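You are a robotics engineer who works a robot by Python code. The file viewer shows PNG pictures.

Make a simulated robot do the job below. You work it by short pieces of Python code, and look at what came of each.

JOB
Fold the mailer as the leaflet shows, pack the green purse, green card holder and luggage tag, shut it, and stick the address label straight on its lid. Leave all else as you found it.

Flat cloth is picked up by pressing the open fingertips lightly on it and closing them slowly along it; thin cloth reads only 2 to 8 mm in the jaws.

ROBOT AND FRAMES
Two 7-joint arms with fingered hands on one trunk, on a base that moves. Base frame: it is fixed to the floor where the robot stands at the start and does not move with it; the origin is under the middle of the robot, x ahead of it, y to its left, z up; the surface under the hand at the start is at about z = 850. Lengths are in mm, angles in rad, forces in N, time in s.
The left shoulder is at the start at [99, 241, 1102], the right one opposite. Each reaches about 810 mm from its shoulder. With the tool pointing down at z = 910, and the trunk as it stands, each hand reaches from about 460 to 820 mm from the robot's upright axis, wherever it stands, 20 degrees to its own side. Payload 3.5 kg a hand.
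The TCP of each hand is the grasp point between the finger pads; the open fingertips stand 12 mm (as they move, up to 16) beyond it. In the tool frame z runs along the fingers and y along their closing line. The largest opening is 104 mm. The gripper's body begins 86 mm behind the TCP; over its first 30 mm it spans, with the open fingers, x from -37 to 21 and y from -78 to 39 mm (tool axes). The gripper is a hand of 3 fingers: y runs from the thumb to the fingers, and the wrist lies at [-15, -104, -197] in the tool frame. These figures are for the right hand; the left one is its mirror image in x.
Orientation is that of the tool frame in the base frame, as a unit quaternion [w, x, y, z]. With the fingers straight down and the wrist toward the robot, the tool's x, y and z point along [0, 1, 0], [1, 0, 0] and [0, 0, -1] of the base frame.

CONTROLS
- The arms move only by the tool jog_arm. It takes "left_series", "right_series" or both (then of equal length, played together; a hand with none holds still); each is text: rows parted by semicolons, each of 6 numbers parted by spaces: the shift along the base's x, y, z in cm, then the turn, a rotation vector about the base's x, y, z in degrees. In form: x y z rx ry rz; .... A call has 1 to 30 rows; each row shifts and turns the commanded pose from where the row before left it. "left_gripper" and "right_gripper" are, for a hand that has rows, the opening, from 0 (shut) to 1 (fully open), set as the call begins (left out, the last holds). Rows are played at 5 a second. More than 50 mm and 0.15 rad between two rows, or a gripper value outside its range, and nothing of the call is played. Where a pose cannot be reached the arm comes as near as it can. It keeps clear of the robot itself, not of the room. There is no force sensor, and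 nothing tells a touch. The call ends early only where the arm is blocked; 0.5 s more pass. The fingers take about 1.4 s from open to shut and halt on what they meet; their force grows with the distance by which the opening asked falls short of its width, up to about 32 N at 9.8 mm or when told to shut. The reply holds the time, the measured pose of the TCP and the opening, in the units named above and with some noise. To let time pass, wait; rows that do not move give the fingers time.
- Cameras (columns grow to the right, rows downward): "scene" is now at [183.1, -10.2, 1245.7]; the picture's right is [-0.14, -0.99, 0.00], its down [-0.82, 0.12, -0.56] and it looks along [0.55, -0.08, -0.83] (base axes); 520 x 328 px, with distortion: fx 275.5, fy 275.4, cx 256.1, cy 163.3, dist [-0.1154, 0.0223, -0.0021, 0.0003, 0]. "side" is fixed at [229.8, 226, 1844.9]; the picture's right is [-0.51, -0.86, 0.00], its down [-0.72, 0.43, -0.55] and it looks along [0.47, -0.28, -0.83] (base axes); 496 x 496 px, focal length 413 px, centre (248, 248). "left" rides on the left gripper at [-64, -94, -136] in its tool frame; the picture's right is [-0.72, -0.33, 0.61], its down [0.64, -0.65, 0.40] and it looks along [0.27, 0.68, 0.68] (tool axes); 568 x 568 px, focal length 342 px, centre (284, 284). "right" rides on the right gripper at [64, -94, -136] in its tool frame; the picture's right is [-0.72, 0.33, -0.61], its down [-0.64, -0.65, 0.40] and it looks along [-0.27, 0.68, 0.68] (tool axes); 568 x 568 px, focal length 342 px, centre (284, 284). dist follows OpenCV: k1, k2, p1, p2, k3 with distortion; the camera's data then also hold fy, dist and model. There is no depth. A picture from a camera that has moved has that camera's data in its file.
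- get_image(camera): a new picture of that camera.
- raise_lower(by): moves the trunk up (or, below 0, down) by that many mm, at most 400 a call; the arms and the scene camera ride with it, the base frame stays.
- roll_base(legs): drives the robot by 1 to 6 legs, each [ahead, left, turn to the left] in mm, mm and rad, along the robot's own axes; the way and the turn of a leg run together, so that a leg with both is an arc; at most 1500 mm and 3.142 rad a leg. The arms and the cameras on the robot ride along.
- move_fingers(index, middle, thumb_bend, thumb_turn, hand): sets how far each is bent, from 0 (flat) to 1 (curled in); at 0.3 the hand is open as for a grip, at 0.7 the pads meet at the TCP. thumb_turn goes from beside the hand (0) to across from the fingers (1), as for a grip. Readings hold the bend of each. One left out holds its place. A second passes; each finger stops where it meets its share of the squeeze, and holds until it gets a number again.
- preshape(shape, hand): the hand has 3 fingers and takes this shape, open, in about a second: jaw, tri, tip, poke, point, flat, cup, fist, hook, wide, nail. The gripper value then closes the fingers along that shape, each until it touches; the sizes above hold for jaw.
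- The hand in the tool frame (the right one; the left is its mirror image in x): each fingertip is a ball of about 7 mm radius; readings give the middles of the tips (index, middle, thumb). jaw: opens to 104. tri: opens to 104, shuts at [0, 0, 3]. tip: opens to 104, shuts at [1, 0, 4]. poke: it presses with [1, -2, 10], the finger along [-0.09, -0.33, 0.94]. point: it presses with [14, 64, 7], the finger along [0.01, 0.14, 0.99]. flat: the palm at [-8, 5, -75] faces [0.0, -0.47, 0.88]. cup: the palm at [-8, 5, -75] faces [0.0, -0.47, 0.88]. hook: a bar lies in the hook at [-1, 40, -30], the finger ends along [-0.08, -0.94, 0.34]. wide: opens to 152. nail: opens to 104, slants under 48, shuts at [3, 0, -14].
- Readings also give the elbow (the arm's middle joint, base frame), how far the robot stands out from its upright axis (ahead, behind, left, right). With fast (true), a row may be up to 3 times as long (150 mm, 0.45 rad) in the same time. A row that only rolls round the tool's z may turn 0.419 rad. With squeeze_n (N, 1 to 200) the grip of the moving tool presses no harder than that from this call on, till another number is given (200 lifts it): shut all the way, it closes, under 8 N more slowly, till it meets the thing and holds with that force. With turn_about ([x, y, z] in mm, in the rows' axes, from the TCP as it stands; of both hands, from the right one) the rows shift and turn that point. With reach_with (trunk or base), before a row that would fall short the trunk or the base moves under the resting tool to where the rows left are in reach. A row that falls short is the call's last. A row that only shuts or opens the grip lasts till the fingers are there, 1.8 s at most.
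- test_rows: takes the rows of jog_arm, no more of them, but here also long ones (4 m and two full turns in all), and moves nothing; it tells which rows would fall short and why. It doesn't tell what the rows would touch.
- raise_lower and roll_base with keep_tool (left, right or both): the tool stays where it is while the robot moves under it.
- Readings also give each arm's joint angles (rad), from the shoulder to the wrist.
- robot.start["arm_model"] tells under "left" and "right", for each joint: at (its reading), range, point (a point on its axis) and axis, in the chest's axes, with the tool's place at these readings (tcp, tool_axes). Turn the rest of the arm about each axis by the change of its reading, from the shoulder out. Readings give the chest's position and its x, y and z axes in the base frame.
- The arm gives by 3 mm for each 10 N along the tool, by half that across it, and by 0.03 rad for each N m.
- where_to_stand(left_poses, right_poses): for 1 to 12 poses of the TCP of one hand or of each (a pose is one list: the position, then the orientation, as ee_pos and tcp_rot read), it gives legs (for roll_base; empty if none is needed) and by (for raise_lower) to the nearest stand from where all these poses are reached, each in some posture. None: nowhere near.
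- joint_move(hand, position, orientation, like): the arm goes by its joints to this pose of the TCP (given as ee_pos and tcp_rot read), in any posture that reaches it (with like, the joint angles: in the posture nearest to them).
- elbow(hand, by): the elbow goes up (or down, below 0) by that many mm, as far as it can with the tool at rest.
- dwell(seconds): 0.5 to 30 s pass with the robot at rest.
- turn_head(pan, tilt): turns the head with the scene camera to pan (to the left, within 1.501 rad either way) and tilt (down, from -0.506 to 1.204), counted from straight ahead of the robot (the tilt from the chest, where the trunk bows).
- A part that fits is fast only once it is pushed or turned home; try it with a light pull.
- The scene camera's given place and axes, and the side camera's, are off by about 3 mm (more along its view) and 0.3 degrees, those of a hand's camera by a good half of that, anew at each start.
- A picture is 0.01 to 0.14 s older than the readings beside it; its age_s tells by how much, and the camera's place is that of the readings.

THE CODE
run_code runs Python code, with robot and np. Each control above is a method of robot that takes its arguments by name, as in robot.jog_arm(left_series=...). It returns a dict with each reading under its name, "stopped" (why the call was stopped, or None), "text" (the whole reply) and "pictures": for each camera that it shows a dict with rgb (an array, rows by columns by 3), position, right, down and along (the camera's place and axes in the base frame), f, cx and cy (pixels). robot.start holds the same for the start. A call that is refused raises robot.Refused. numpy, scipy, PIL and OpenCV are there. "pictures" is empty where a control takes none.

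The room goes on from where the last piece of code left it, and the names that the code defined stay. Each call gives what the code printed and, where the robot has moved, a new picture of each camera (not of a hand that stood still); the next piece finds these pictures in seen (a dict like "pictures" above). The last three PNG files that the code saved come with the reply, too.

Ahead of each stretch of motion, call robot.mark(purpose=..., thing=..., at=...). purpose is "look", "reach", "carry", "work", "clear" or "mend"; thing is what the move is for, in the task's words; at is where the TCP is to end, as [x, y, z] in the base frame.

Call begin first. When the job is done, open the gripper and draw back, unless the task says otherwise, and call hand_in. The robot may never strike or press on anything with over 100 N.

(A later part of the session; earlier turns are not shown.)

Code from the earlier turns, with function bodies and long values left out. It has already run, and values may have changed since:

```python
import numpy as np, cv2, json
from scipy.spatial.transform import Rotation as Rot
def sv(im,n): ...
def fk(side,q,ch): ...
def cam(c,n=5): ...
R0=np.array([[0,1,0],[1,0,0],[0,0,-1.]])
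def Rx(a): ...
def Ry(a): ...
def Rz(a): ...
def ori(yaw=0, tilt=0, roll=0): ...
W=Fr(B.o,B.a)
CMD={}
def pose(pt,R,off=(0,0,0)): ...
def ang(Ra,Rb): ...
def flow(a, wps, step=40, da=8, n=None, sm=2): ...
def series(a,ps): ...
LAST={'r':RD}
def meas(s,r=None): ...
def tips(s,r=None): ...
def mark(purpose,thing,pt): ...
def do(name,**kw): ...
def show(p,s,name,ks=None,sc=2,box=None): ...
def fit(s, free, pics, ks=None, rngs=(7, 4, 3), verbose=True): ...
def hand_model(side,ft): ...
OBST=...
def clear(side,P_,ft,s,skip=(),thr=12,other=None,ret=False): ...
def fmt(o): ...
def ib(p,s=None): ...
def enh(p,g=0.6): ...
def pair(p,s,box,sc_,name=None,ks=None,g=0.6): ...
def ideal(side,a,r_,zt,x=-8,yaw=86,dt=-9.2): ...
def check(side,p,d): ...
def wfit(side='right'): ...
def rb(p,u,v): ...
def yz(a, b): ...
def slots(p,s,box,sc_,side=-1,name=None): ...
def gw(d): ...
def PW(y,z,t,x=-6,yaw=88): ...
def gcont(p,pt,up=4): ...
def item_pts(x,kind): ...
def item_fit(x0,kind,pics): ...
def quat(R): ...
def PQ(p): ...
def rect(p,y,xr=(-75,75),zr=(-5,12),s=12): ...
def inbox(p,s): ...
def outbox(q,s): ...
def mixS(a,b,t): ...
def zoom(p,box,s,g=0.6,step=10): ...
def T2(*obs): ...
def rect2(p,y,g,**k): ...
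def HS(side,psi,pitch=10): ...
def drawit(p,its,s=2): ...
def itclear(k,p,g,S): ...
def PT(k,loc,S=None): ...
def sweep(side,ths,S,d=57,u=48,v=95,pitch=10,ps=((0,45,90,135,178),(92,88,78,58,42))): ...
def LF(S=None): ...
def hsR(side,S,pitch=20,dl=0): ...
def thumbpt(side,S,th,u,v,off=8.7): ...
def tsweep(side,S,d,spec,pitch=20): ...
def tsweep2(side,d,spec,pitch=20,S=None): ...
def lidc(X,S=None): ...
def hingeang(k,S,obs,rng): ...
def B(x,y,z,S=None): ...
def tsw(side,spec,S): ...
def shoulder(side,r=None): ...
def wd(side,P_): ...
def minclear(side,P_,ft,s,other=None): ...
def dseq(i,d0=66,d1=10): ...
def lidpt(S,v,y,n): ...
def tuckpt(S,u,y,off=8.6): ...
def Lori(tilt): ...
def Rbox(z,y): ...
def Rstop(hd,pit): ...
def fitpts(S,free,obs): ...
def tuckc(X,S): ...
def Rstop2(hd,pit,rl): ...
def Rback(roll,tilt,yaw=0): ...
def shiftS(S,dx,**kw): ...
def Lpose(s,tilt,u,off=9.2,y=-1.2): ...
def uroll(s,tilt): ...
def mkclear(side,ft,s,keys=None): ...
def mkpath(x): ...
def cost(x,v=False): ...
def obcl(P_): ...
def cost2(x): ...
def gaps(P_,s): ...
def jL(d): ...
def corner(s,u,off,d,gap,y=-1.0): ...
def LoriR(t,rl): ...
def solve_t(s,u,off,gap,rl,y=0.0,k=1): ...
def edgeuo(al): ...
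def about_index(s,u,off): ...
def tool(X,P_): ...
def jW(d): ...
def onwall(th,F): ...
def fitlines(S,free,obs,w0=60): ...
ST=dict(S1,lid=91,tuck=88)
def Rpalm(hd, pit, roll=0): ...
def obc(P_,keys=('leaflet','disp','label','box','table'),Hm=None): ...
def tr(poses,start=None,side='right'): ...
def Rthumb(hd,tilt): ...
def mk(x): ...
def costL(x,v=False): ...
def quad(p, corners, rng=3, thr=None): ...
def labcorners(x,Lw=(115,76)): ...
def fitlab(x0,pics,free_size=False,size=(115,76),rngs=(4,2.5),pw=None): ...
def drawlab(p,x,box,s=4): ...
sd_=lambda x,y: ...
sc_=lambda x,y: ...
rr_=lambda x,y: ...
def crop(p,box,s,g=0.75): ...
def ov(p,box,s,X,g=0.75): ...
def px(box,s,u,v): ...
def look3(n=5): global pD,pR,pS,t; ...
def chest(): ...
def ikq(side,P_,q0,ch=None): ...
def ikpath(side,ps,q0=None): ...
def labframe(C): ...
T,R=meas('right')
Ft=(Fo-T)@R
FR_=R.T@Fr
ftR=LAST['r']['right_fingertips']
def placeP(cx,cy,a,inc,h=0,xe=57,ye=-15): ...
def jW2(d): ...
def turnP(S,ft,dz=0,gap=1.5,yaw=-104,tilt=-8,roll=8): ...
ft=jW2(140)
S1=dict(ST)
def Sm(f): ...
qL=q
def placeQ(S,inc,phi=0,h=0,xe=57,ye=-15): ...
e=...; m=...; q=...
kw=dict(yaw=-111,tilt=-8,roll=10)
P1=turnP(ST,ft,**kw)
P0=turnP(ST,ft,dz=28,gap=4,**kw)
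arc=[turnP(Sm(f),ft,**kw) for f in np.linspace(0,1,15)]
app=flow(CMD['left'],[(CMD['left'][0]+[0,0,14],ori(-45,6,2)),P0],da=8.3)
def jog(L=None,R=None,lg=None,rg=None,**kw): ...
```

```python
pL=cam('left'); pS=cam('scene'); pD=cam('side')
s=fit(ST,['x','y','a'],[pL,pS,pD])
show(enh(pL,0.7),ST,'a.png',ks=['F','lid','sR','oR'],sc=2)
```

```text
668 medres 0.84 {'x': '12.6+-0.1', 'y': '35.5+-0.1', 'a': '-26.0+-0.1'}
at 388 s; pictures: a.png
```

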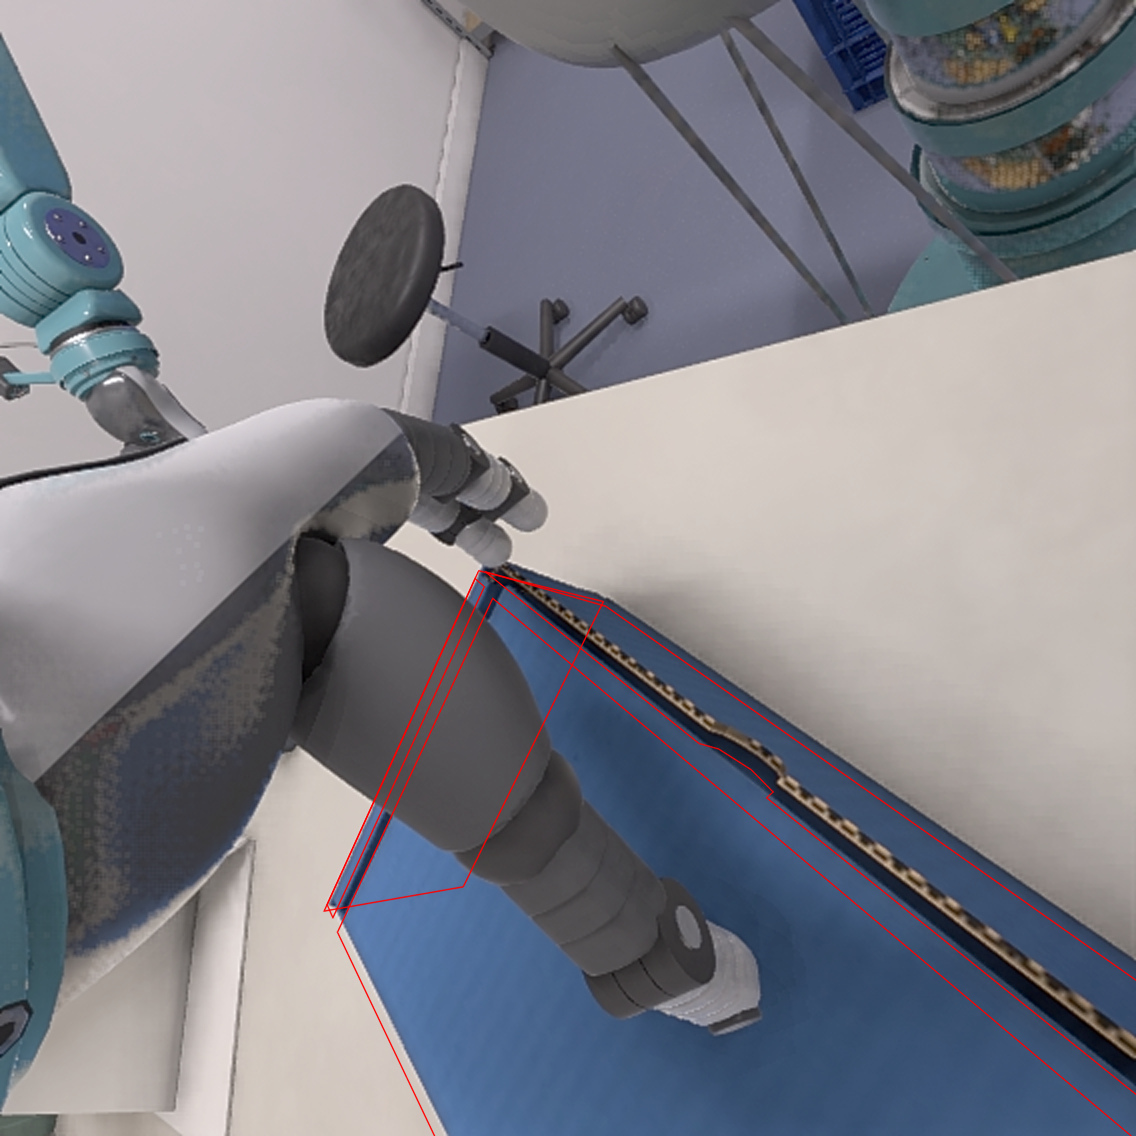

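```python
ST.update(x=s['x'],y=s['y'],a=s['a'])
ftL=np.array(LAST['r']['left_fingertips'])
kw=dict(yaw=-111,tilt=-8,roll=10)
P1=turnP(ST,ftL,**kw); print(ib(P1[0]+ftL@P1[1].T).round(1).tolist())
dz=76.5-ib(P1[0]+ftL@P1[1].T)[2,2]; print(dz)
dn=[turnP(ST,ftL,dz=dz+20,gap=4,**kw),turnP(ST,ftL,dz=dz+6,gap=3,**kw),turnP(ST,ftL,dz=dz,gap=1.5,**kw)]
fs=np.r_[0.02,0.06,np.linspace(0.13,0.95,12),1.0]
arc=[turnP(Sm(f),ftL,dz=dz,gap=0,**kw) for f in fs]
mark('work','mailer',arc[-1][0])
r=jog(L=dn+arc)
pL=cam('left'); pS=cam('scene'); pD=cam('side')
```

```text
[[-103.9, -95.2, 61.0], [-88.5, -102.0, 62.0], [-52.8, 33.0, 81.5]]
-5.020179430897713
left [-14.  -41.5  61.7] err [-4.8  2.6 -1.1] 3.5 [0.25, 0.24, 0.0, 1.0] [[-5.6, 69.1, -3.7], [10.7, 69.9, -2.4], [-0.3, -70.3, -4.2]] [ 0.9 -0.3 -0.8  1.4 -2.9  1.5  3. ]
at 394 s; pictures: scene, right, left, side
```

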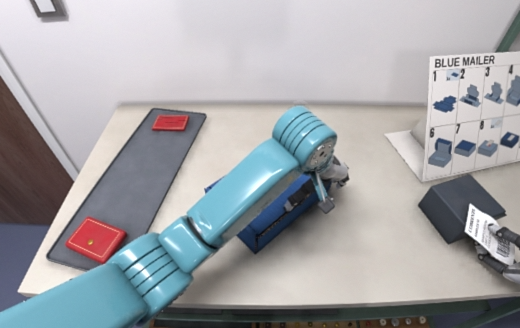

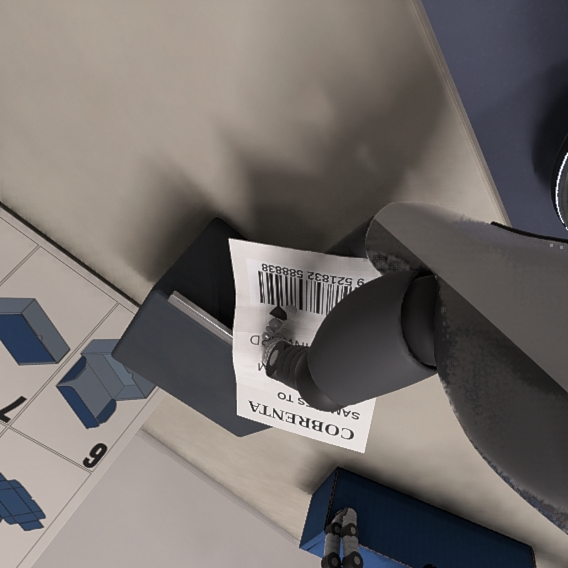

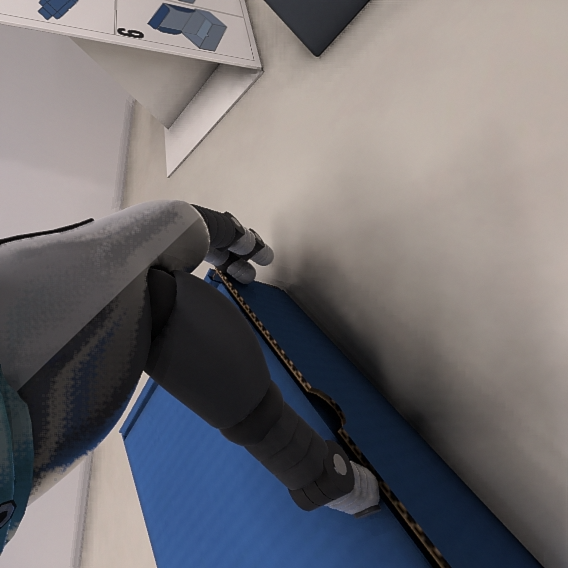

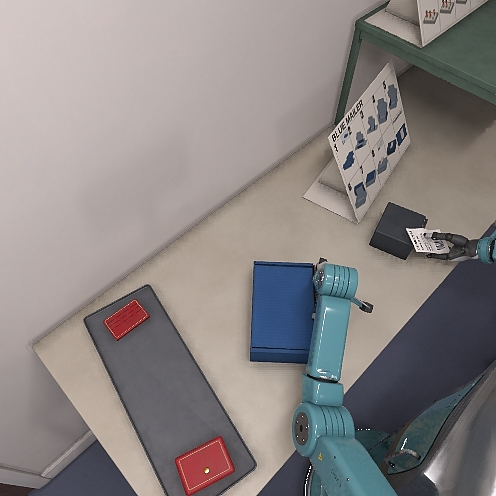

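```python
pR=cam('right')
s=dict(S1); s=fit(s,['x','y','a'],[pD,pS],rngs=(12,8,5,3)); s=fit(s,['x','y','a'],[pL,pS,pD,pR],rngs=(8,4,3))
print(ib(tips('left'),s).round(1))
show(enh(pL,0.7),s,'a.png',ks=['F','lid','sR','oR'],sc=2)
pair(pD,s,(220,230,380,400),5,'b.png',ks=['F','K','lid','sR','sL','oL'])
print(LAST['r']['text'])
```

```text
213 medres 0.75 {'x': '23.0+-0.6', 'y': '42.2+-0.6', 'a': '45.7+-0.4'}
479 medres 0.38 {'x': '26.2+-0.2', 'y': '44.1+-0.2', 'a': '43.3+-0.1'}
[[-106.3 -101.3   54.7]
 [ -90.5 -105.2   56.1]
 [ -76.4   33.3   75.6]]
clock: 394.0
left_ee_pos: [547.0, -168.1, 911.7]
left_tcp_rot: [-0.098, 0.915, 0.388, 0.051]
left_finger_gap: 126.1
left_shape: wide
left_bend: [0.25, 0.24, 0.0, 1.0]
left_fingertips: [[-5.6, 69.1, -3.7], [10.7, 69.9, -2.4], [-0.3, -70.3, -4.2]]
left_joint angles: [0.864, -0.26, -0.803, 1.381, -2.852, 1.538, 3.018]
left_elbow: [279.7, 36.2, 1016.5]
left hand out of reach, approached as far as the arm can: row 18 (row 18: joint 5, 7 at its end (1 is at the shoulder); short by 3.0 mm and 0.07 rad)
right_ee_pos: [540.4, -527.2, 926.1]
right_tcp_rot: [0.598, -0.597, 0.38, -0.375]
right_finger_gap: 0.3
right_shape: fingers
right_bend: [0.65, 0.57, 0.76, 1.0]
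right_fingertips: [[5.8, 11.4, 5.0], [-12.1, 25.7, 0.2], [-3.5, 0.0, 0.0]]
right_joint angles: [1.813, 1.99, -2.349, 2.112, 0.81, -0.129, -2.775]
right_elbow: [137.6, -688.0, 1179.5]
left joints allow a turn about the tool's z of: [1.047, 0.0]
trunk travel left (down, up): [-310.0, 444.0]
robot x, y, heading: [52.4, -170.1, 0.243]
stands out: [545.0, 240.0, 305.0, 590.0]
chest position: [91.9, -159.2, 1216.3]
chest axes: [[0.9645, 0.2357, -0.1189], [-0.2374, 0.9714, -0.0001], [0.1154, 0.0283, 0.9929]]
head pan, tilt: [0.0, 0.822]
at 394 s; pictures: a.png, b.png
```

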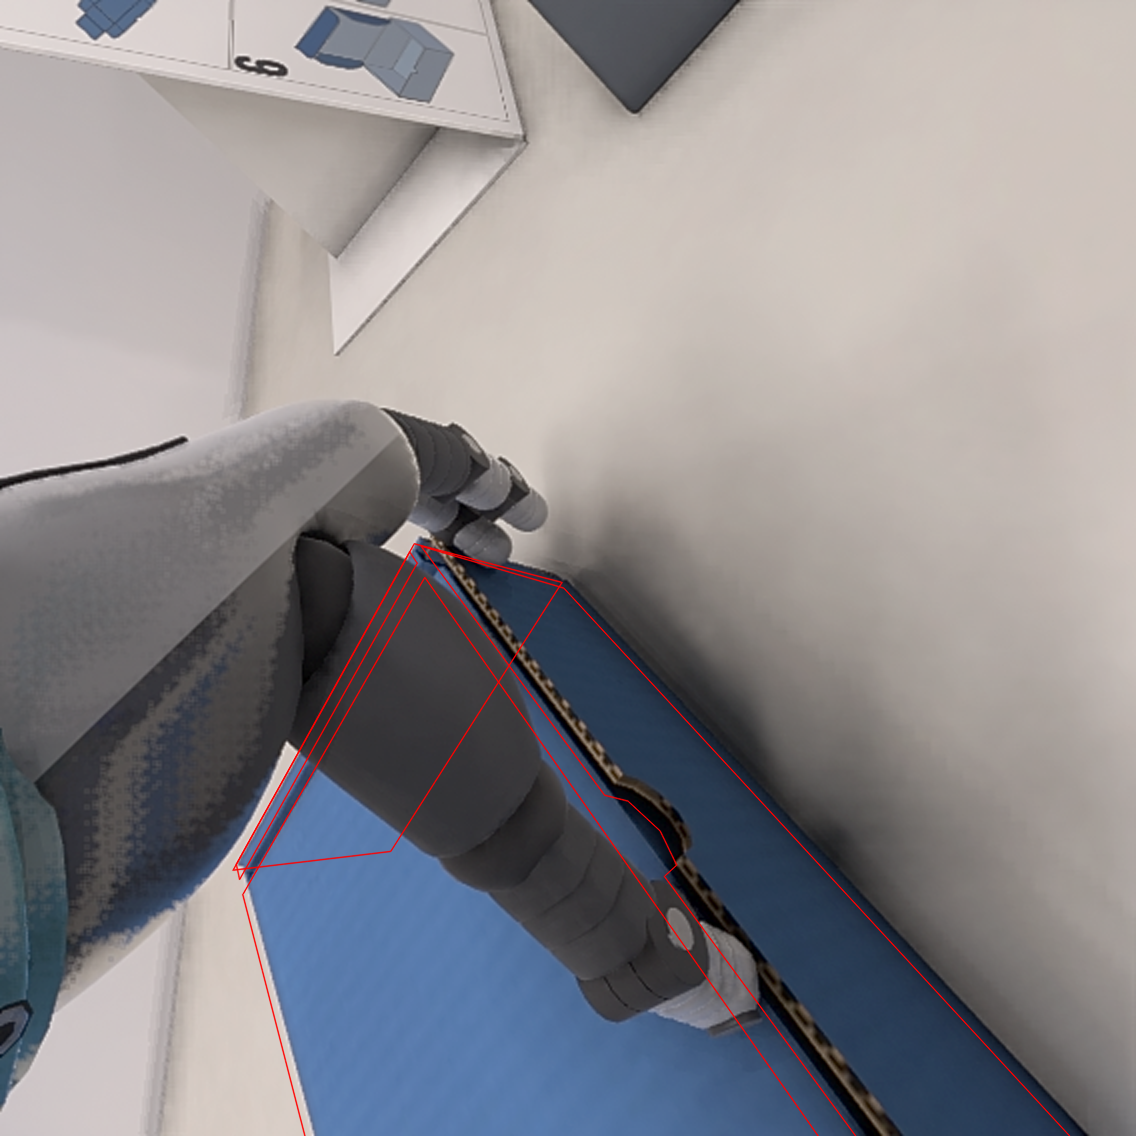

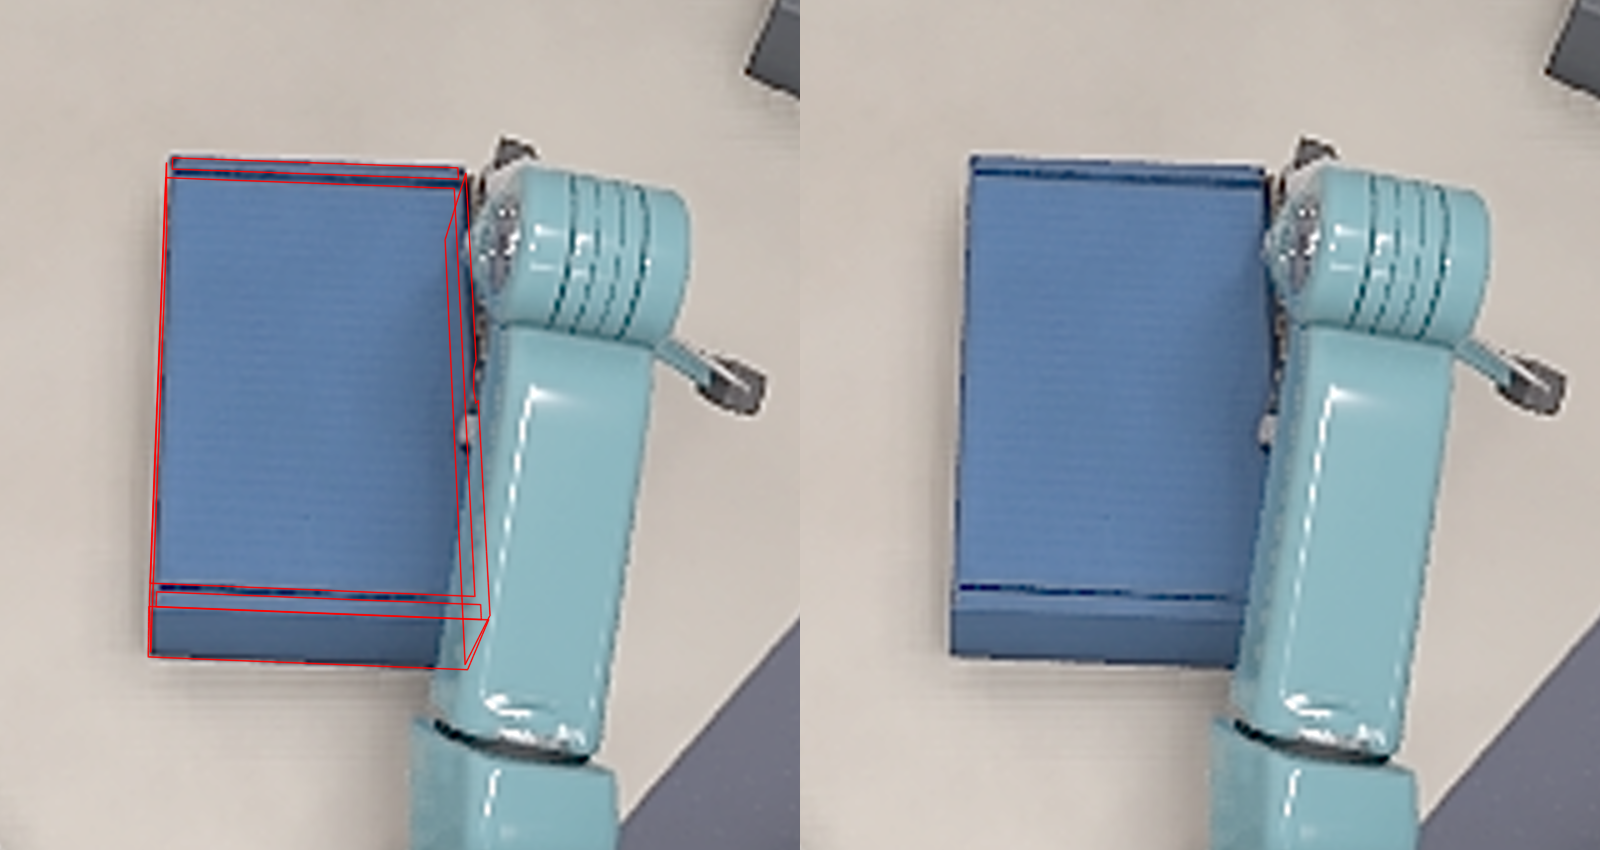

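```python
ST.update(x=s['x'],y=s['y'],a=s['a']); OBST['box']=([ST['x'],ST['y'],38],[79,122,38],ST['a'])
CMD['left']=meas('left')
def pinP(S,x=45,y=-15,z=81,yaw=-110,rl=-28,d=50):
    # y axis of the hand stays level; the hand leans toward the box's back
    Rb=Rz(S['a'])@ori(yaw,0,rl); f=jW2(d)
    return pose(B(x,y,z,S),Rb,(f[0]+f[2])/2)
for yaw,rl in ((-100,-28),(-110,-28),(-120,-25)):
    PL=pinP(ST,yaw=yaw,rl=rl); PW=(PL[0]+B(45,25,40)-B(0,0,0),PL[1])
    print(yaw,rl,PL[0].round(),round(wd('left',PL)),round(wd('left',PW)),ib(PL[0]+jW2(50)@PL[1].T).round().tolist())
    up=(CMD['left'][0]+[-2,-2,35],CMD['left'][1])
    ps=[up]+flow(up,[(PW[0]+[-20,-20,5],PW[1])])+[PW,PL]
    print(len(ps),robot.test_rows(left_series=series(CMD['left'],ps))['text'][:700])
    q,e,m=ikpath('left',ps); print(q.round(2),e,m)
    q,e,m=ikq('left',PL,np.array([1.9,0.3,-2.1,1.5,0.3,-0.5,1.5])); print(q.round(2),e,m)
```

```text
-100 -28 [73. 66. 83.] 561 562 [[38.0, -39.0, 82.0], [53.0, -42.0, 74.0], [52.0, 9.0, 80.0]]
8 every row is in reach
left fingertips at the last pose, as now bent (base frame): [[656.0, -92.0, 940.0], [666.0, -83.0, 931.0], [558.0, 6.0, 937.0]]
[ 1.1 -0.1 -0.2  0.8 -2.3  1.5  2.6] 7.416180181516676 0.03000000000000025
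[ 1.8  0.  -2.5  0.8  0.2  0.9  2.2] 0.009302956383999353 0.074729884705528
-110 -28 [73. 65. 83.] 586 587 [[34.0, -38.0, 82.0], [48.0, -43.0, 74.0], [56.0, 8.0, 80.0]]
8 left hand would fall short: row 7, 8 (row 7: the arm is stretched; short by 9.0 mm and 0.0 rad; the last pose is in reach with the trunk moved by -150.0 mm; with reach_with the robot looks for a place from which the rows are in reach)
left fingertips at the last pose, as now bent (base frame): [[647.0, -101.0, 940.0], [659.0, -93.0, 931.0], [567.0, 14.0, 937.0]]
[ 1.4 -0.2 -0.2  0.2 -2.2  1.5  2.3] 7.416180181516676 0.03000000000000025
[ 1.6 -0.1 -2.4  0.2  0.1  1.3  2.2] 1.7062760250872087 0.15292246386542896
-120 -25 [73. 65. 83.] 602 603 [[30.0, -35.0, 82.0], [43.0, -43.0, 75.0], [60.0, 5.0, 80.0]]
8 left hand would fall short: row 6, 7, 8 (row 6: the arm is stretched; short by 6.0 mm and 0.017 rad; the last pose is in reach with the trunk moved by -50.0 mm; with reach_with the robot looks for a place from which the rows are in reach)
left fingertips at the last pose, as now bent (base frame): [[636.0, -107.0, 940.0], [650.0, -101.0, 932.0], [578.0, 19.0, 938.0]]
[ 1.4 -0.2 -0.3  0.2 -2.1  1.5  2.1] 12.932422261825543 0.03000000000000025
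[ 1.6 -0.1 -2.3  0.2 -0.1  1.3  2.1] 12.26875862944203 0.1634994039786109
at 394 s; pictures: scene, side
```

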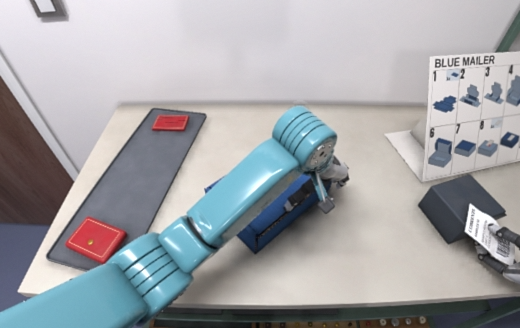

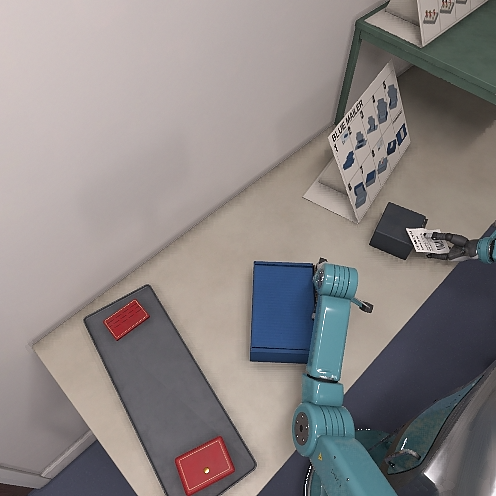

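```python
def armc(side,q):
    T_,R_,pts,axs=fk(side,q,chest()); P=W.l(pts)
    sh,el,wr=P[1],P[3],P[5]
    return np.r_[[np.r_[sh+(el-sh)*u,55] for u in np.linspace(0.3,1,8)],[np.r_[el+(wr-el)*u,48] for u in np.linspace(0,1,12)]]
def allc(side,P_,ft_,q):
    H=hand_model(side,ft_); return np.r_[np.c_[P_[0]+H[:,:3]@P_[1].T,H[:,3],H[:,4]],np.c_[armc(side,q),np.full(20,7)]]
def gap2(a,b):
    D=np.linalg.norm(a[:,None,:3]-b[None,:,:3],axis=2)-a[:,None,3]-b[None,:,3]; out={}
    for i in (4,5,7):
        for j in (4,5,7):
            v=D[a[:,4]==i][:,b[:,4]==j].min()
            if v<60: out[(i,j)]=int(v)
    out['all']=int(D.min()); return out
qLn=np.array([1.9,0.3,-2.1,1.5,0.3,-0.5,1.5]); qRn=np.array([1.7,0.3,-1.9,1.8,1.0,-1.5,-2.1])
for S in (ST,{**ST,'x':-5,'y':5,'a':64},{**ST,'x':-15,'y':-15,'a':72}):
  print('BOX',round(S['x']),round(S['y']),round(S['a']))
  for inc,phi in ((36,0),(36,20),(38,35)):
    PR=placeQ(S,inc,phi); qr,e,m=ikq('right',PR,qRn)
    print(inc,phi,'R',round(wd('right',PR)),qr.round(1),round(e,1),round(m,2),fmt({k:v for k,v in clear('right',PR,ftR,S,thr=15).items() if k[0]=='lid'}))
    for yaw,rl in ((-90,-20),(-100,-22),(-100,-30),(-110,-25)):
        PL=pinP(S,yaw=yaw,rl=rl); ql,e2,m2=ikq('left',PL,qLn)
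        print('    L',yaw,rl,round(wd('left',PL)),round(e2,1),round(m2,2),gap2(allc('left',PL,jW2(50),ql),allc('right',PR,ftR,qr)))
```

```text
BOX 26 44 43
36 0 R 485 [ 1.7 -0.  -1.8  1.4  1.2 -1.7 -2.1] 0.0 0.28 lid/middle:4.1 lid/midtip:4.1
    L -90 -20 519 0.0 0.72 {(4, 4): 25, (4, 7): 33, (5, 4): -22, (5, 5): 25, (5, 7): -13, (7, 4): 26, (7, 7): 34, 'all': -22}
    L -100 -22 546 0.0 0.03 {(4, 4): 52, (5, 4): -4, (5, 5): 46, (5, 7): 3, (7, 4): 30, (7, 7): 38, 'all': -4}
    L -100 -30 566 0.0 0.09 {(5, 4): 16, (5, 7): 24, (7, 4): 37, (7, 7): 45, 'all': 16}
    L -110 -25 578 0.0 0.11 {(5, 4): 20, (5, 7): 28, (7, 4): 19, (7, 7): 27, 'all': 19}
36 20 R 488 [ 1.7  0.1 -1.8  1.4  1.3 -1.7 -2.1] 0.0 0.34 lid/middle:8.6 lid/midtip:8.6
    L -90 -20 519 0.0 0.72 {(4, 4): 26, (4, 7): 34, (5, 4): -12, (5, 5): 47, (5, 7): -1, (7, 4): 34, (7, 7): 42, 'all': -12}
    L -100 -22 546 0.0 0.03 {(4, 4): 48, (4, 7): 56, (5, 4): 4, (5, 7): 12, (7, 4): 38, (7, 7): 46, 'all': 4}
    L -100 -30 566 0.0 0.09 {(5, 4): 21, (5, 7): 29, (7, 4): 52, 'all': 21}
    L -110 -25 578 0.0 0.11 {(5, 4): 23, (5, 7): 31, (7, 4): 35, (7, 7): 43, 'all': 20}
38 35 R 490 [ 1.7  0.1 -1.7  1.3  1.4 -1.6 -2.2] 0.0 0.4 lid/middle:11.4 lid/midtip:11.4
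    L -90 -20 519 0.0 0.72 {(4, 4): 41, (4, 7): 49, (5, 4): 11, (5, 7): 23, (7, 4): 49, (7, 7): 57, 'all': 11}
    L -100 -22 546 0.0 0.03 {(4, 4): 59, (5, 4): 26, (5, 7): 35, (7, 4): 58, 'all': 23}
    L -100 -30 566 0.0 0.09 {(5, 4): 40, (5, 7): 49, 'all': 26}
    L -110 -25 578 0.0 0.11 {(5, 4): 41, (5, 7): 49, (7, 4): 59, 'all': 19}
BOX -5 5 64
36 0 R 398 [ 1.8  0.2 -1.9  1.8  1.  -1.6 -2.2] 0.0 0.41 lid/middle:4.1 lid/midtip:4.1
    L -90 -20 447 0.0 0.39 {(4, 4): 25, (4, 7): 33, (5, 4): -22, (5, 5): 25, (5, 7): -13, (7, 4): 33, (7, 7): 41, 'all': -22}
    L -100 -22 467 0.0 0.78 {(4, 4): 52, (5, 4): -4, (5, 5): 46, (5, 7): 3, 'all': -4}
    L -100 -30 478 0.0 0.82 {(5, 4): 16, (5, 7): 24, 'all': 16}
    L -110 -25 494 0.0 0.76 {(5, 4): 20, (5, 7): 28, 'all': 20}
36 20 R 415 [ 1.7  0.3 -1.8  1.8  1.2 -1.5 -2.3] 0.0 0.47 lid/middle:8.6 lid/midtip:8.6
    L -90 -20 447 0.0 0.39 {(4, 4): 26, (4, 7): 34, (5, 4): -12, (5, 5): 47, (5, 7): -1, (7, 4): 34, (7, 7): 42, 'all': -12}
    L -100 -22 467 0.0 0.78 {(4, 4): 48, (4, 7): 56, (5, 4): 4, (5, 7): 12, (7, 4): 57, 'all': 4}
    L -100 -30 478 0.0 0.82 {(5, 4): 21, (5, 7): 29, 'all': 21}
    L -110 -25 494 0.0 0.76 {(5, 4): 23, (5, 7): 31, 'all': 20}
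38 35 R 430 [ 1.7  0.3 -1.7  1.7  1.3 -1.5 -2.4] 0.0 0.5 lid/middle:11.4 lid/midtip:11.4
    L -90 -20 447 0.0 0.39 {(4, 4): 41, (4, 7): 49, (5, 4): 11, (5, 7): 23, (7, 4): 49, (7, 7): 57, 'all': 11}
    L -100 -22 467 0.0 0.78 {(4, 4): 59, (5, 4): 26, (5, 7): 35, 'all': 23}
    L -100 -30 478 0.0 0.82 {(5, 4): 40, (5, 7): 49, 'all': 26}
    L -110 -25 494 0.0 0.76 {(5, 4): 41, (5, 7): 49, 'all': 19}
BOX -15 -15 72
36 0 R 366 [ 1.8  0.3 -2.   2.   1.  -1.5 -2.3] 0.0 0.48 lid/middle:4.1 lid/midtip:4.1
    L -90 -20 429 0.0 0.49 {(4, 4): 25, (4, 7): 33, (5, 4): -22, (5, 5): 25, (5, 7): -13, (7, 4): 33, (7, 7): 41, 'all': -22}
    L -100 -22 444 0.0 0.18 {(4, 4): 52, (5, 4): -4, (5, 5): 46, (5, 7): 3, 'all': -4}
    L -100 -30 450 0.0 0.16 {(5, 4): 16, (5, 7): 24, 'all': 16}
    L -110 -25 467 0.0 0.78 {(5, 4): 20, (5, 7): 28, 'all': 20}
36 20 R 389 [ 1.8  0.4 -1.9  1.9  1.2 -1.5 -2.4] 0.0 0.53 lid/middle:8.6 lid/midtip:8.6
    L -90 -20 429 0.0 0.49 {(4, 4): 26, (4, 7): 34, (5, 4): -12, (5, 5): 47, (5, 7): -1, (7, 4): 34, (7, 7): 42, 'all': -12}
    L -100 -22 444 0.0 0.18 {(4, 4): 48, (4, 7): 56, (5, 4): 4, (5, 7): 12, (7, 4): 57, 'all': 4}
    L -100 -30 450 0.0 0.16 {(5, 4): 21, (5, 7): 29, 'all': 21}
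    L -110 -25 467 0.0 0.78 {(5, 4): 23, (5, 7): 31, 'all': 20}
38 35 R 409 [ 1.7  0.4 -1.8  1.8  1.3 -1.5 -2.5] 0.0 0.5 lid/middle:11.4 lid/midtip:11.4
    L -90 -20 429 0.0 0.49 {(4, 4): 41, (4, 7): 49, (5, 4): 11, (5, 7): 23, (7, 4): 49, (7, 7): 57, 'all': 11}
    L -100 -22 444 0.0 0.18 {(4, 4): 59, (5, 4): 26, (5, 7): 35, 'all': 23}
    L -100 -30 450 0.0 0.16 {(5, 4): 40, (5, 7): 49, 'all': 26}
    L -110 -25 467 0.0 0.78 {(5, 4): 41, (5, 7): 49, 'all': 19}
at 394 s; pictures: none, as the robot has not moved
```

```python
def pinP(S,x=45,y=-15,z=81,yaw=-100,rl=-30,d=50,tilt=None,f=None):
    f=jW2(d) if f is None else np.array(f)
    def Rb(tl): return Rz(S['a']+yaw)@Ry(-tl)@Rx(rl)@R0
    if tilt is None:
        tls=np.arange(-5,15,0.1); tilt=tls[np.argmin([abs((Rb(u)@(f[1]-f[2]))[2]) for u in tls])]
    return pose(B(x,y,z,S),Rb(tilt),(f[1]+f[2])/2)
PL=pinP(ST,x=47,y=-15); print(ib(PL[0]+jW2(50)@PL[1].T).round().tolist(),wd('left',PL))
PW=pinP(ST,x=66,y=5,z=125); print(wd('left',PW))
up=(CMD['left'][0]+[-3,-3,32],CMD['left'][1]@np.eye(3))
up=(up[0],Rz(-2)@up[1])
psL=[up]+flow(up,[PW],step=32,da=7)
for i,P_ in enumerate(psL): print(i,P_[0].round(),fmt(clear('left',P_,jW2(np.interp(i,[1,9],[140,50])),ST,thr=10)))
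CMD['right']=meas('right'); T,R=CMD['right']
psR=flow(CMD['right'],[(T+[-2,2,22],R),(T+[15,50,55],Rpalm(16,5))],n=len(psL))
print(robot.test_rows(left_series=series(CMD['left'],psL),right_series=series(CMD['right'],psR))['text'][:400])
q,e,m=ikpath('left',psL+[PL]); PR=placeQ(ST,34,22); qr,_,_=ikq('right',PR,qRn); print(q.round(2),armc('left',q)[7].round(),gap2(allc('left',PL,jW2(50),q),allc('right',PR,ftR,qr)))
```

```text
[[33.0, -37.0, 89.0], [47.0, -41.0, 81.0], [47.0, 11.0, 81.0]] 550.6136885052375
538.292420096109
0 [-17. -44.  94.] 
1 [ -5. -25.  99.] 
2 [  7.  -6. 104.] 
3 [ 19.  14. 110.] 
4 [ 32.  33. 115.] 
5 [ 44.  53. 120.] 
6 [ 56.  72. 126.] 
7 [ 68.  91. 131.] 
every row is in reach
left fingertips at the last pose, as now bent (base frame): [[644.0, -68.0, 996.0], [656.0, -59.0, 987.0], [547.0, 30.0, 977.0]]
right fingertips at the last pose, as now bent (base frame): [[550.0, -479.0, 969.0], [536.0, -466.0, 954.0], [541.0, -473.0, 979.0]]
[ 1.  -0.1 -0.1  0.9 -2.2  1.5  2.6] [-180.  278.  203.   55.] {(5, 4): 34, (5, 7): 42, 'all': 17}
at 394 s; pictures: scene, side
```

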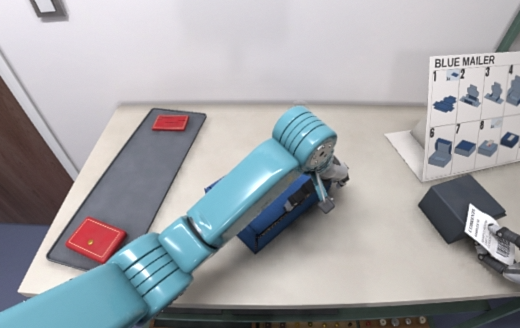

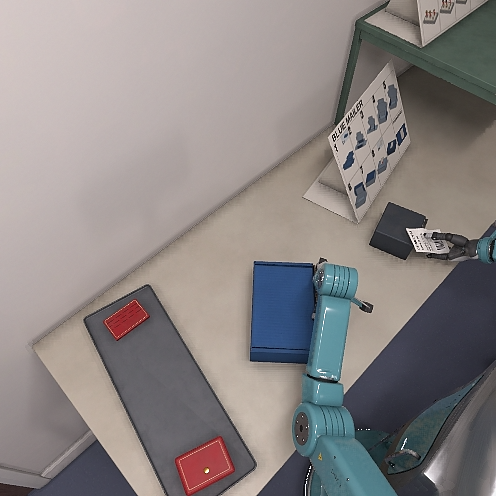

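```python
mark('carry','address label',psR[-1][0])
r=jog(L=psL,R=psR,lg=gw(50))
pL=cam('left'); pS=cam('scene'); pD=cam('side'); pR=cam('right')
print(r['left_elbow'])
```

```text
left [ 70.8  90.1 130.2] err [ 2.9 -1.3 -0.7] 0.0 [0.57, 0.57, 0.55, 1.0] [[-5.2, 24.9, 3.4], [10.7, 23.8, 4.3], [0.0, -26.0, 3.4]] [ 1.1  0.1 -0.4  1.  -1.9  1.5  2.7]
right [ -90.7 -338.3  129.9] err [ 0.1  0.3 -1.2] 0.3 [0.64, 0.57, 0.77, 1.0] [[6.3, 11.2, 5.1], [-12.1, 25.7, 0.2], [-1.4, 6.9, -4.2]] [ 1.4  1.9 -1.8  2.3  0.9 -0.3 -2.6]
[309.6, 147.2, 1068.4]
at 397 s; pictures: scene, right, left, side
```

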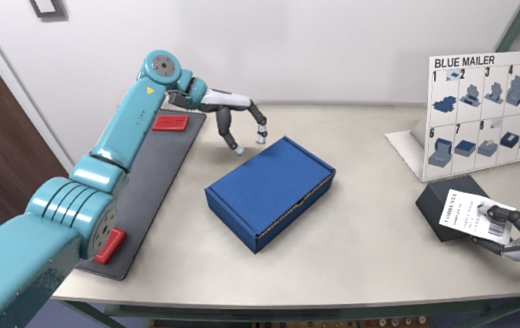

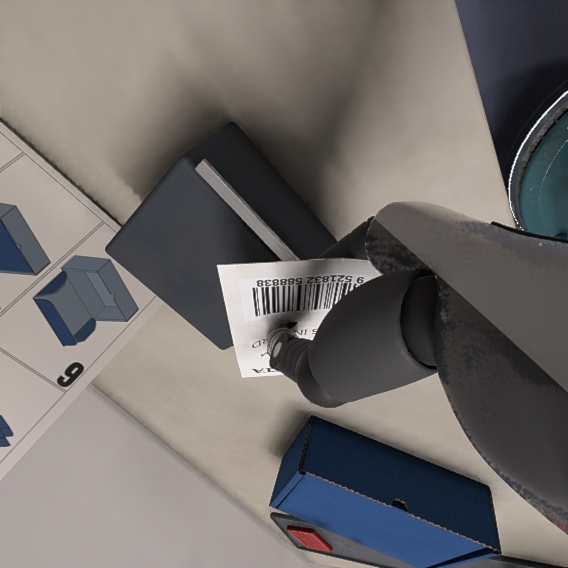

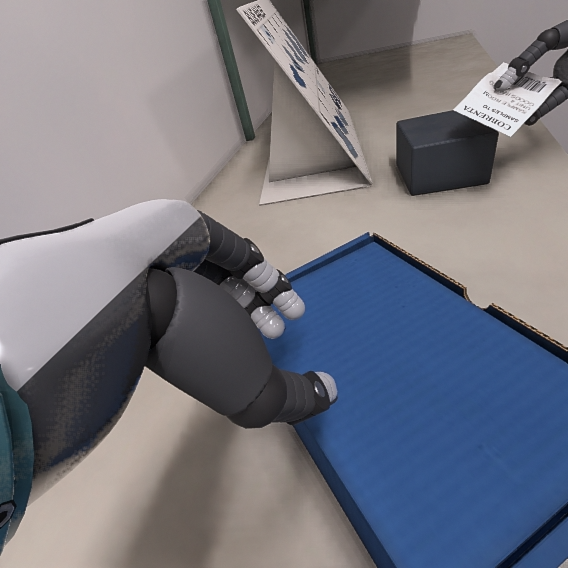

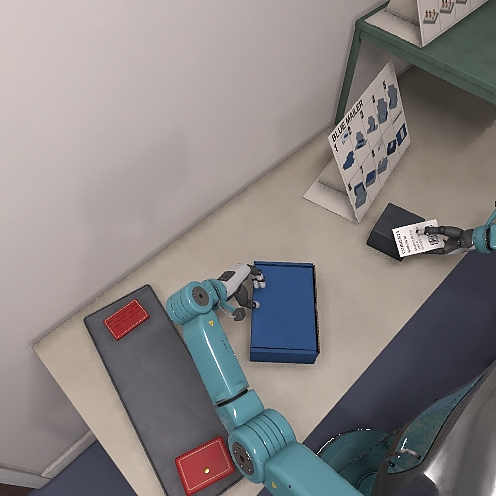

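```python
bL=np.array([380,20,568,200]); bS=np.array([405,165,520,270]); bD=np.array([355,190,470,275])
t=tips('right')
sv(ov(pL,bL,7,t,1),'a.png'); sv(ov(pS,bS,10,t,1),'b.png'); sv(ov(pD,bD,11,t,1),'c.png')
```

```text
at 397 s; pictures: a.png, b.png, c.png
```

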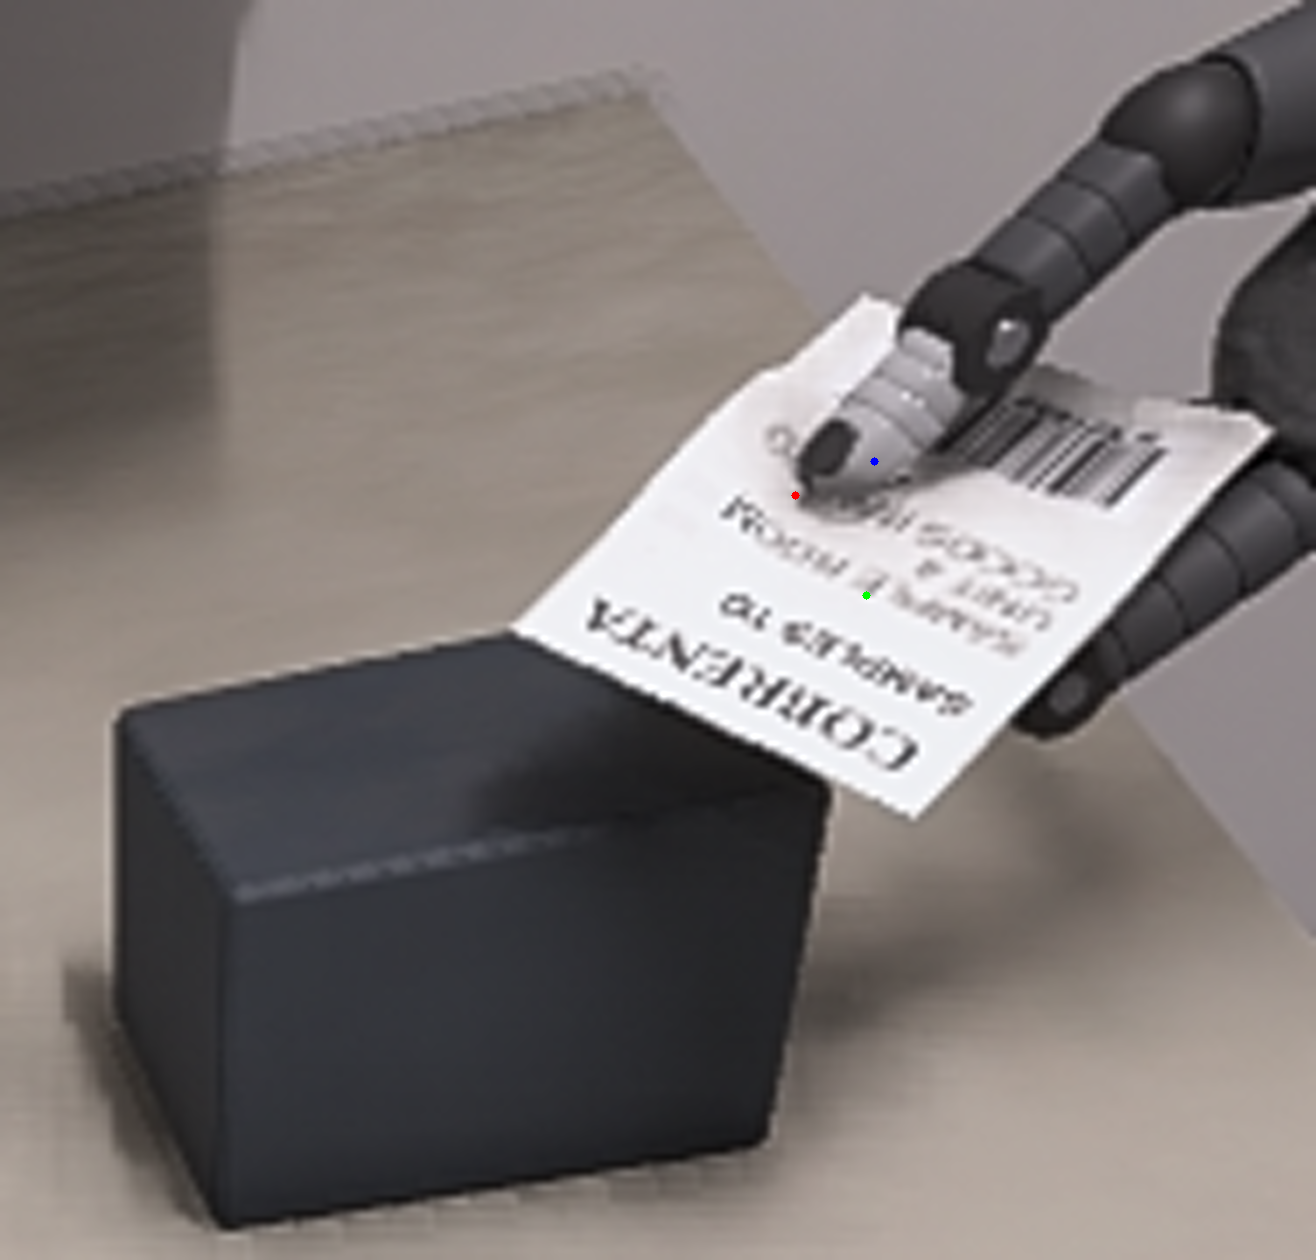

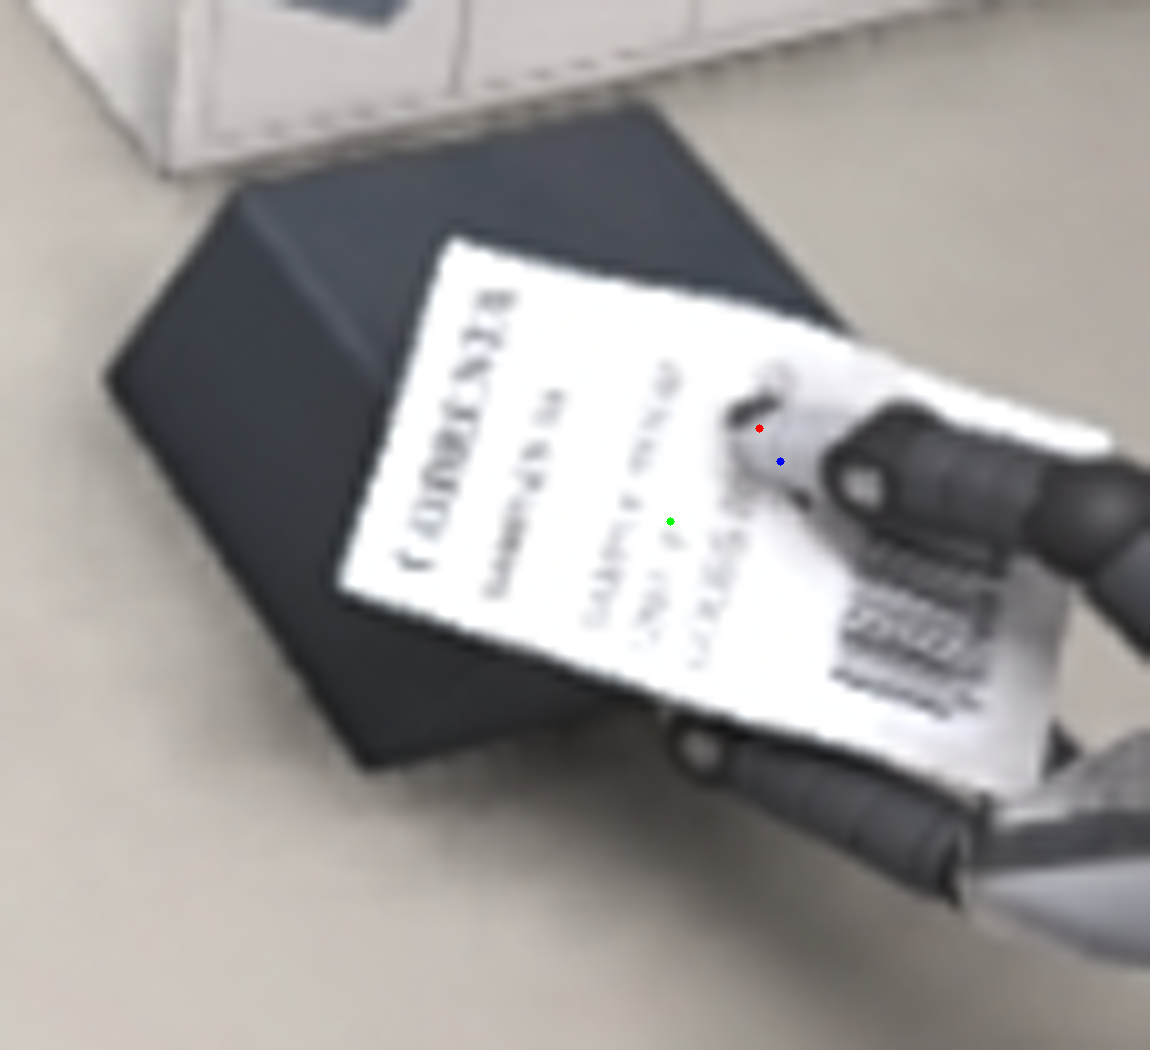

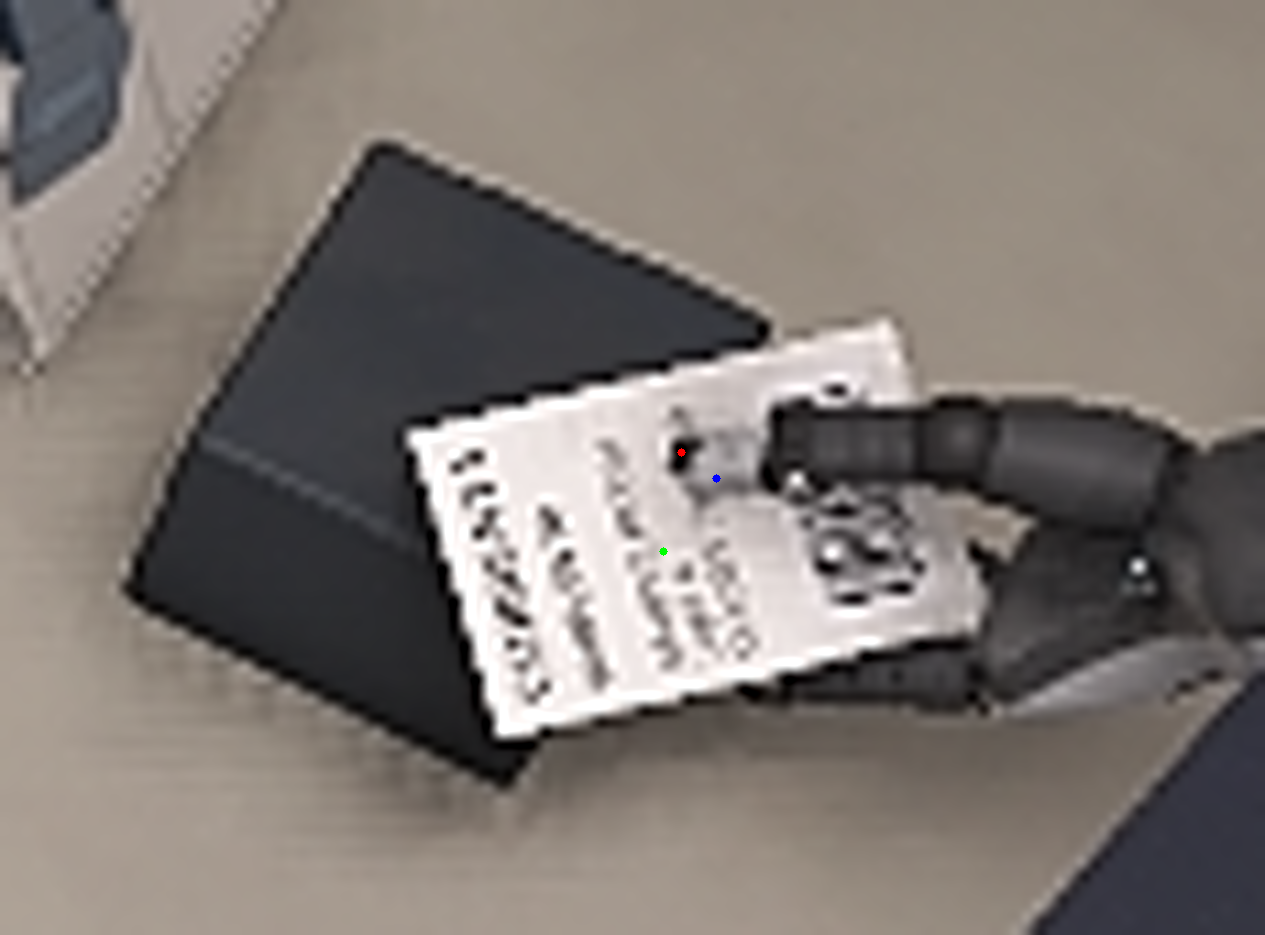

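```python
T,R=meas('right')
def tri(*o):
    return T2(*[(p,b[0]+u/s_,b[1]+v/s_) for (p,b,s_),(u,v) in o])
cL=(pL,bL,7);cS=(pS,bS,10);cD=(pD,bD,11)
C={}
for n,o in [('farL',[(cL,(915,820)),(cS,(335,587)),(cD,(500,742))]),('farR',[(cL,(510,628)),(cS,(452,235)),(cD,(405,432))]),('nearR',[(cL,(865,292)),(cS,(1115,437)),(cD,(890,317))]),('nearL',[(cL,(1278,430)),(cS,(1035,815)),(cD,(995,630))])]:
    X,res=tri(*o); C[n]=X; print(n,X.round(1),res,'tool',((X-T)@R).round(1))
for a,b in [('farL','farR'),('nearL','nearR'),('farL','nearL'),('farR','nearR')]:
    d=C[a]-C[b]; print(a,b,np.linalg.norm(d).round(1),np.degrees(np.arctan2(d[1],d[0])).round(1),np.degrees(np.arcsin(d[2]/np.linalg.norm(d))).round(1))
print(t.round(1))
D={}
for n,o in [('topBL',[(cL,(232,895)),(cS,(240,188)),(cD,(195,432))]),('topBR',[(cL,(115,715)),(cS,(645,100)),(cD,(380,140))]),('botBL',[(cL,(222,1230)),(cS,(103,378)),(cD,(122,592))]),('botFL',[(cL,(768,1140)),(cS,(368,772)),(cD,(505,790))])]:
    X,res=tri(*o); D[n]=X; print(n,X.round(1),res)
d=D['botBL']-D['botFL']; print(np.degrees(np.arctan2(d[1],d[0])),np.linalg.norm(d)); d=D['topBL']-D['topBR']; print(np.degrees(np.arctan2(d[1],d[0]))-90)
p0=robot.start['pictures']['side']; 
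sv(np.hstack([crop(p0,bD,8,1),crop(pD,bD,8,1)]),'a.png')
```

```text
farL [ -97.6 -267.9   85.5] [0.7, 0.3, 0.8] tool [-69.4  43.3  16.7]
farR [ -36.1 -305.4  113.5] [0.3, 0.8, 0.6] tool [-16.4  11.2  62.8]
nearR [-102.4 -397.1  136.3] [0.2, 0.2, 0.2] tool [ 53.2  -4.2 -28. ]
nearL [-164.2 -358.   112.2] [1.0, 0.8, 1.7] tool [ -1.5  24.1 -74.3]
farL farR 77.3 148.7 -21.2
nearL nearR 77.0 147.7 -18.3
farL nearL 115.2 53.5 -13.4
farR nearR 115.4 54.1 -11.4
[[ -85.  -343.2  118.3]
 [ -96.  -327.2  104.3]
 [ -95.7 -338.3  123.4]]
topBL [   9.4 -299.7   72.9] [0.4, 0.3, 0.3]
topBR [  33.2 -412.6   72.6] [0.5, 0.8, 1.0]
botBL [   9.6 -298.9    1.6] [0.7, 0.3, 0.6]
botFL [ -95.6 -319.4    2.7] [0.1, 0.7, 0.6]
11.020903593132246 107.12370420466762
11.908372640483165
at 397 s; pictures: a.png
```

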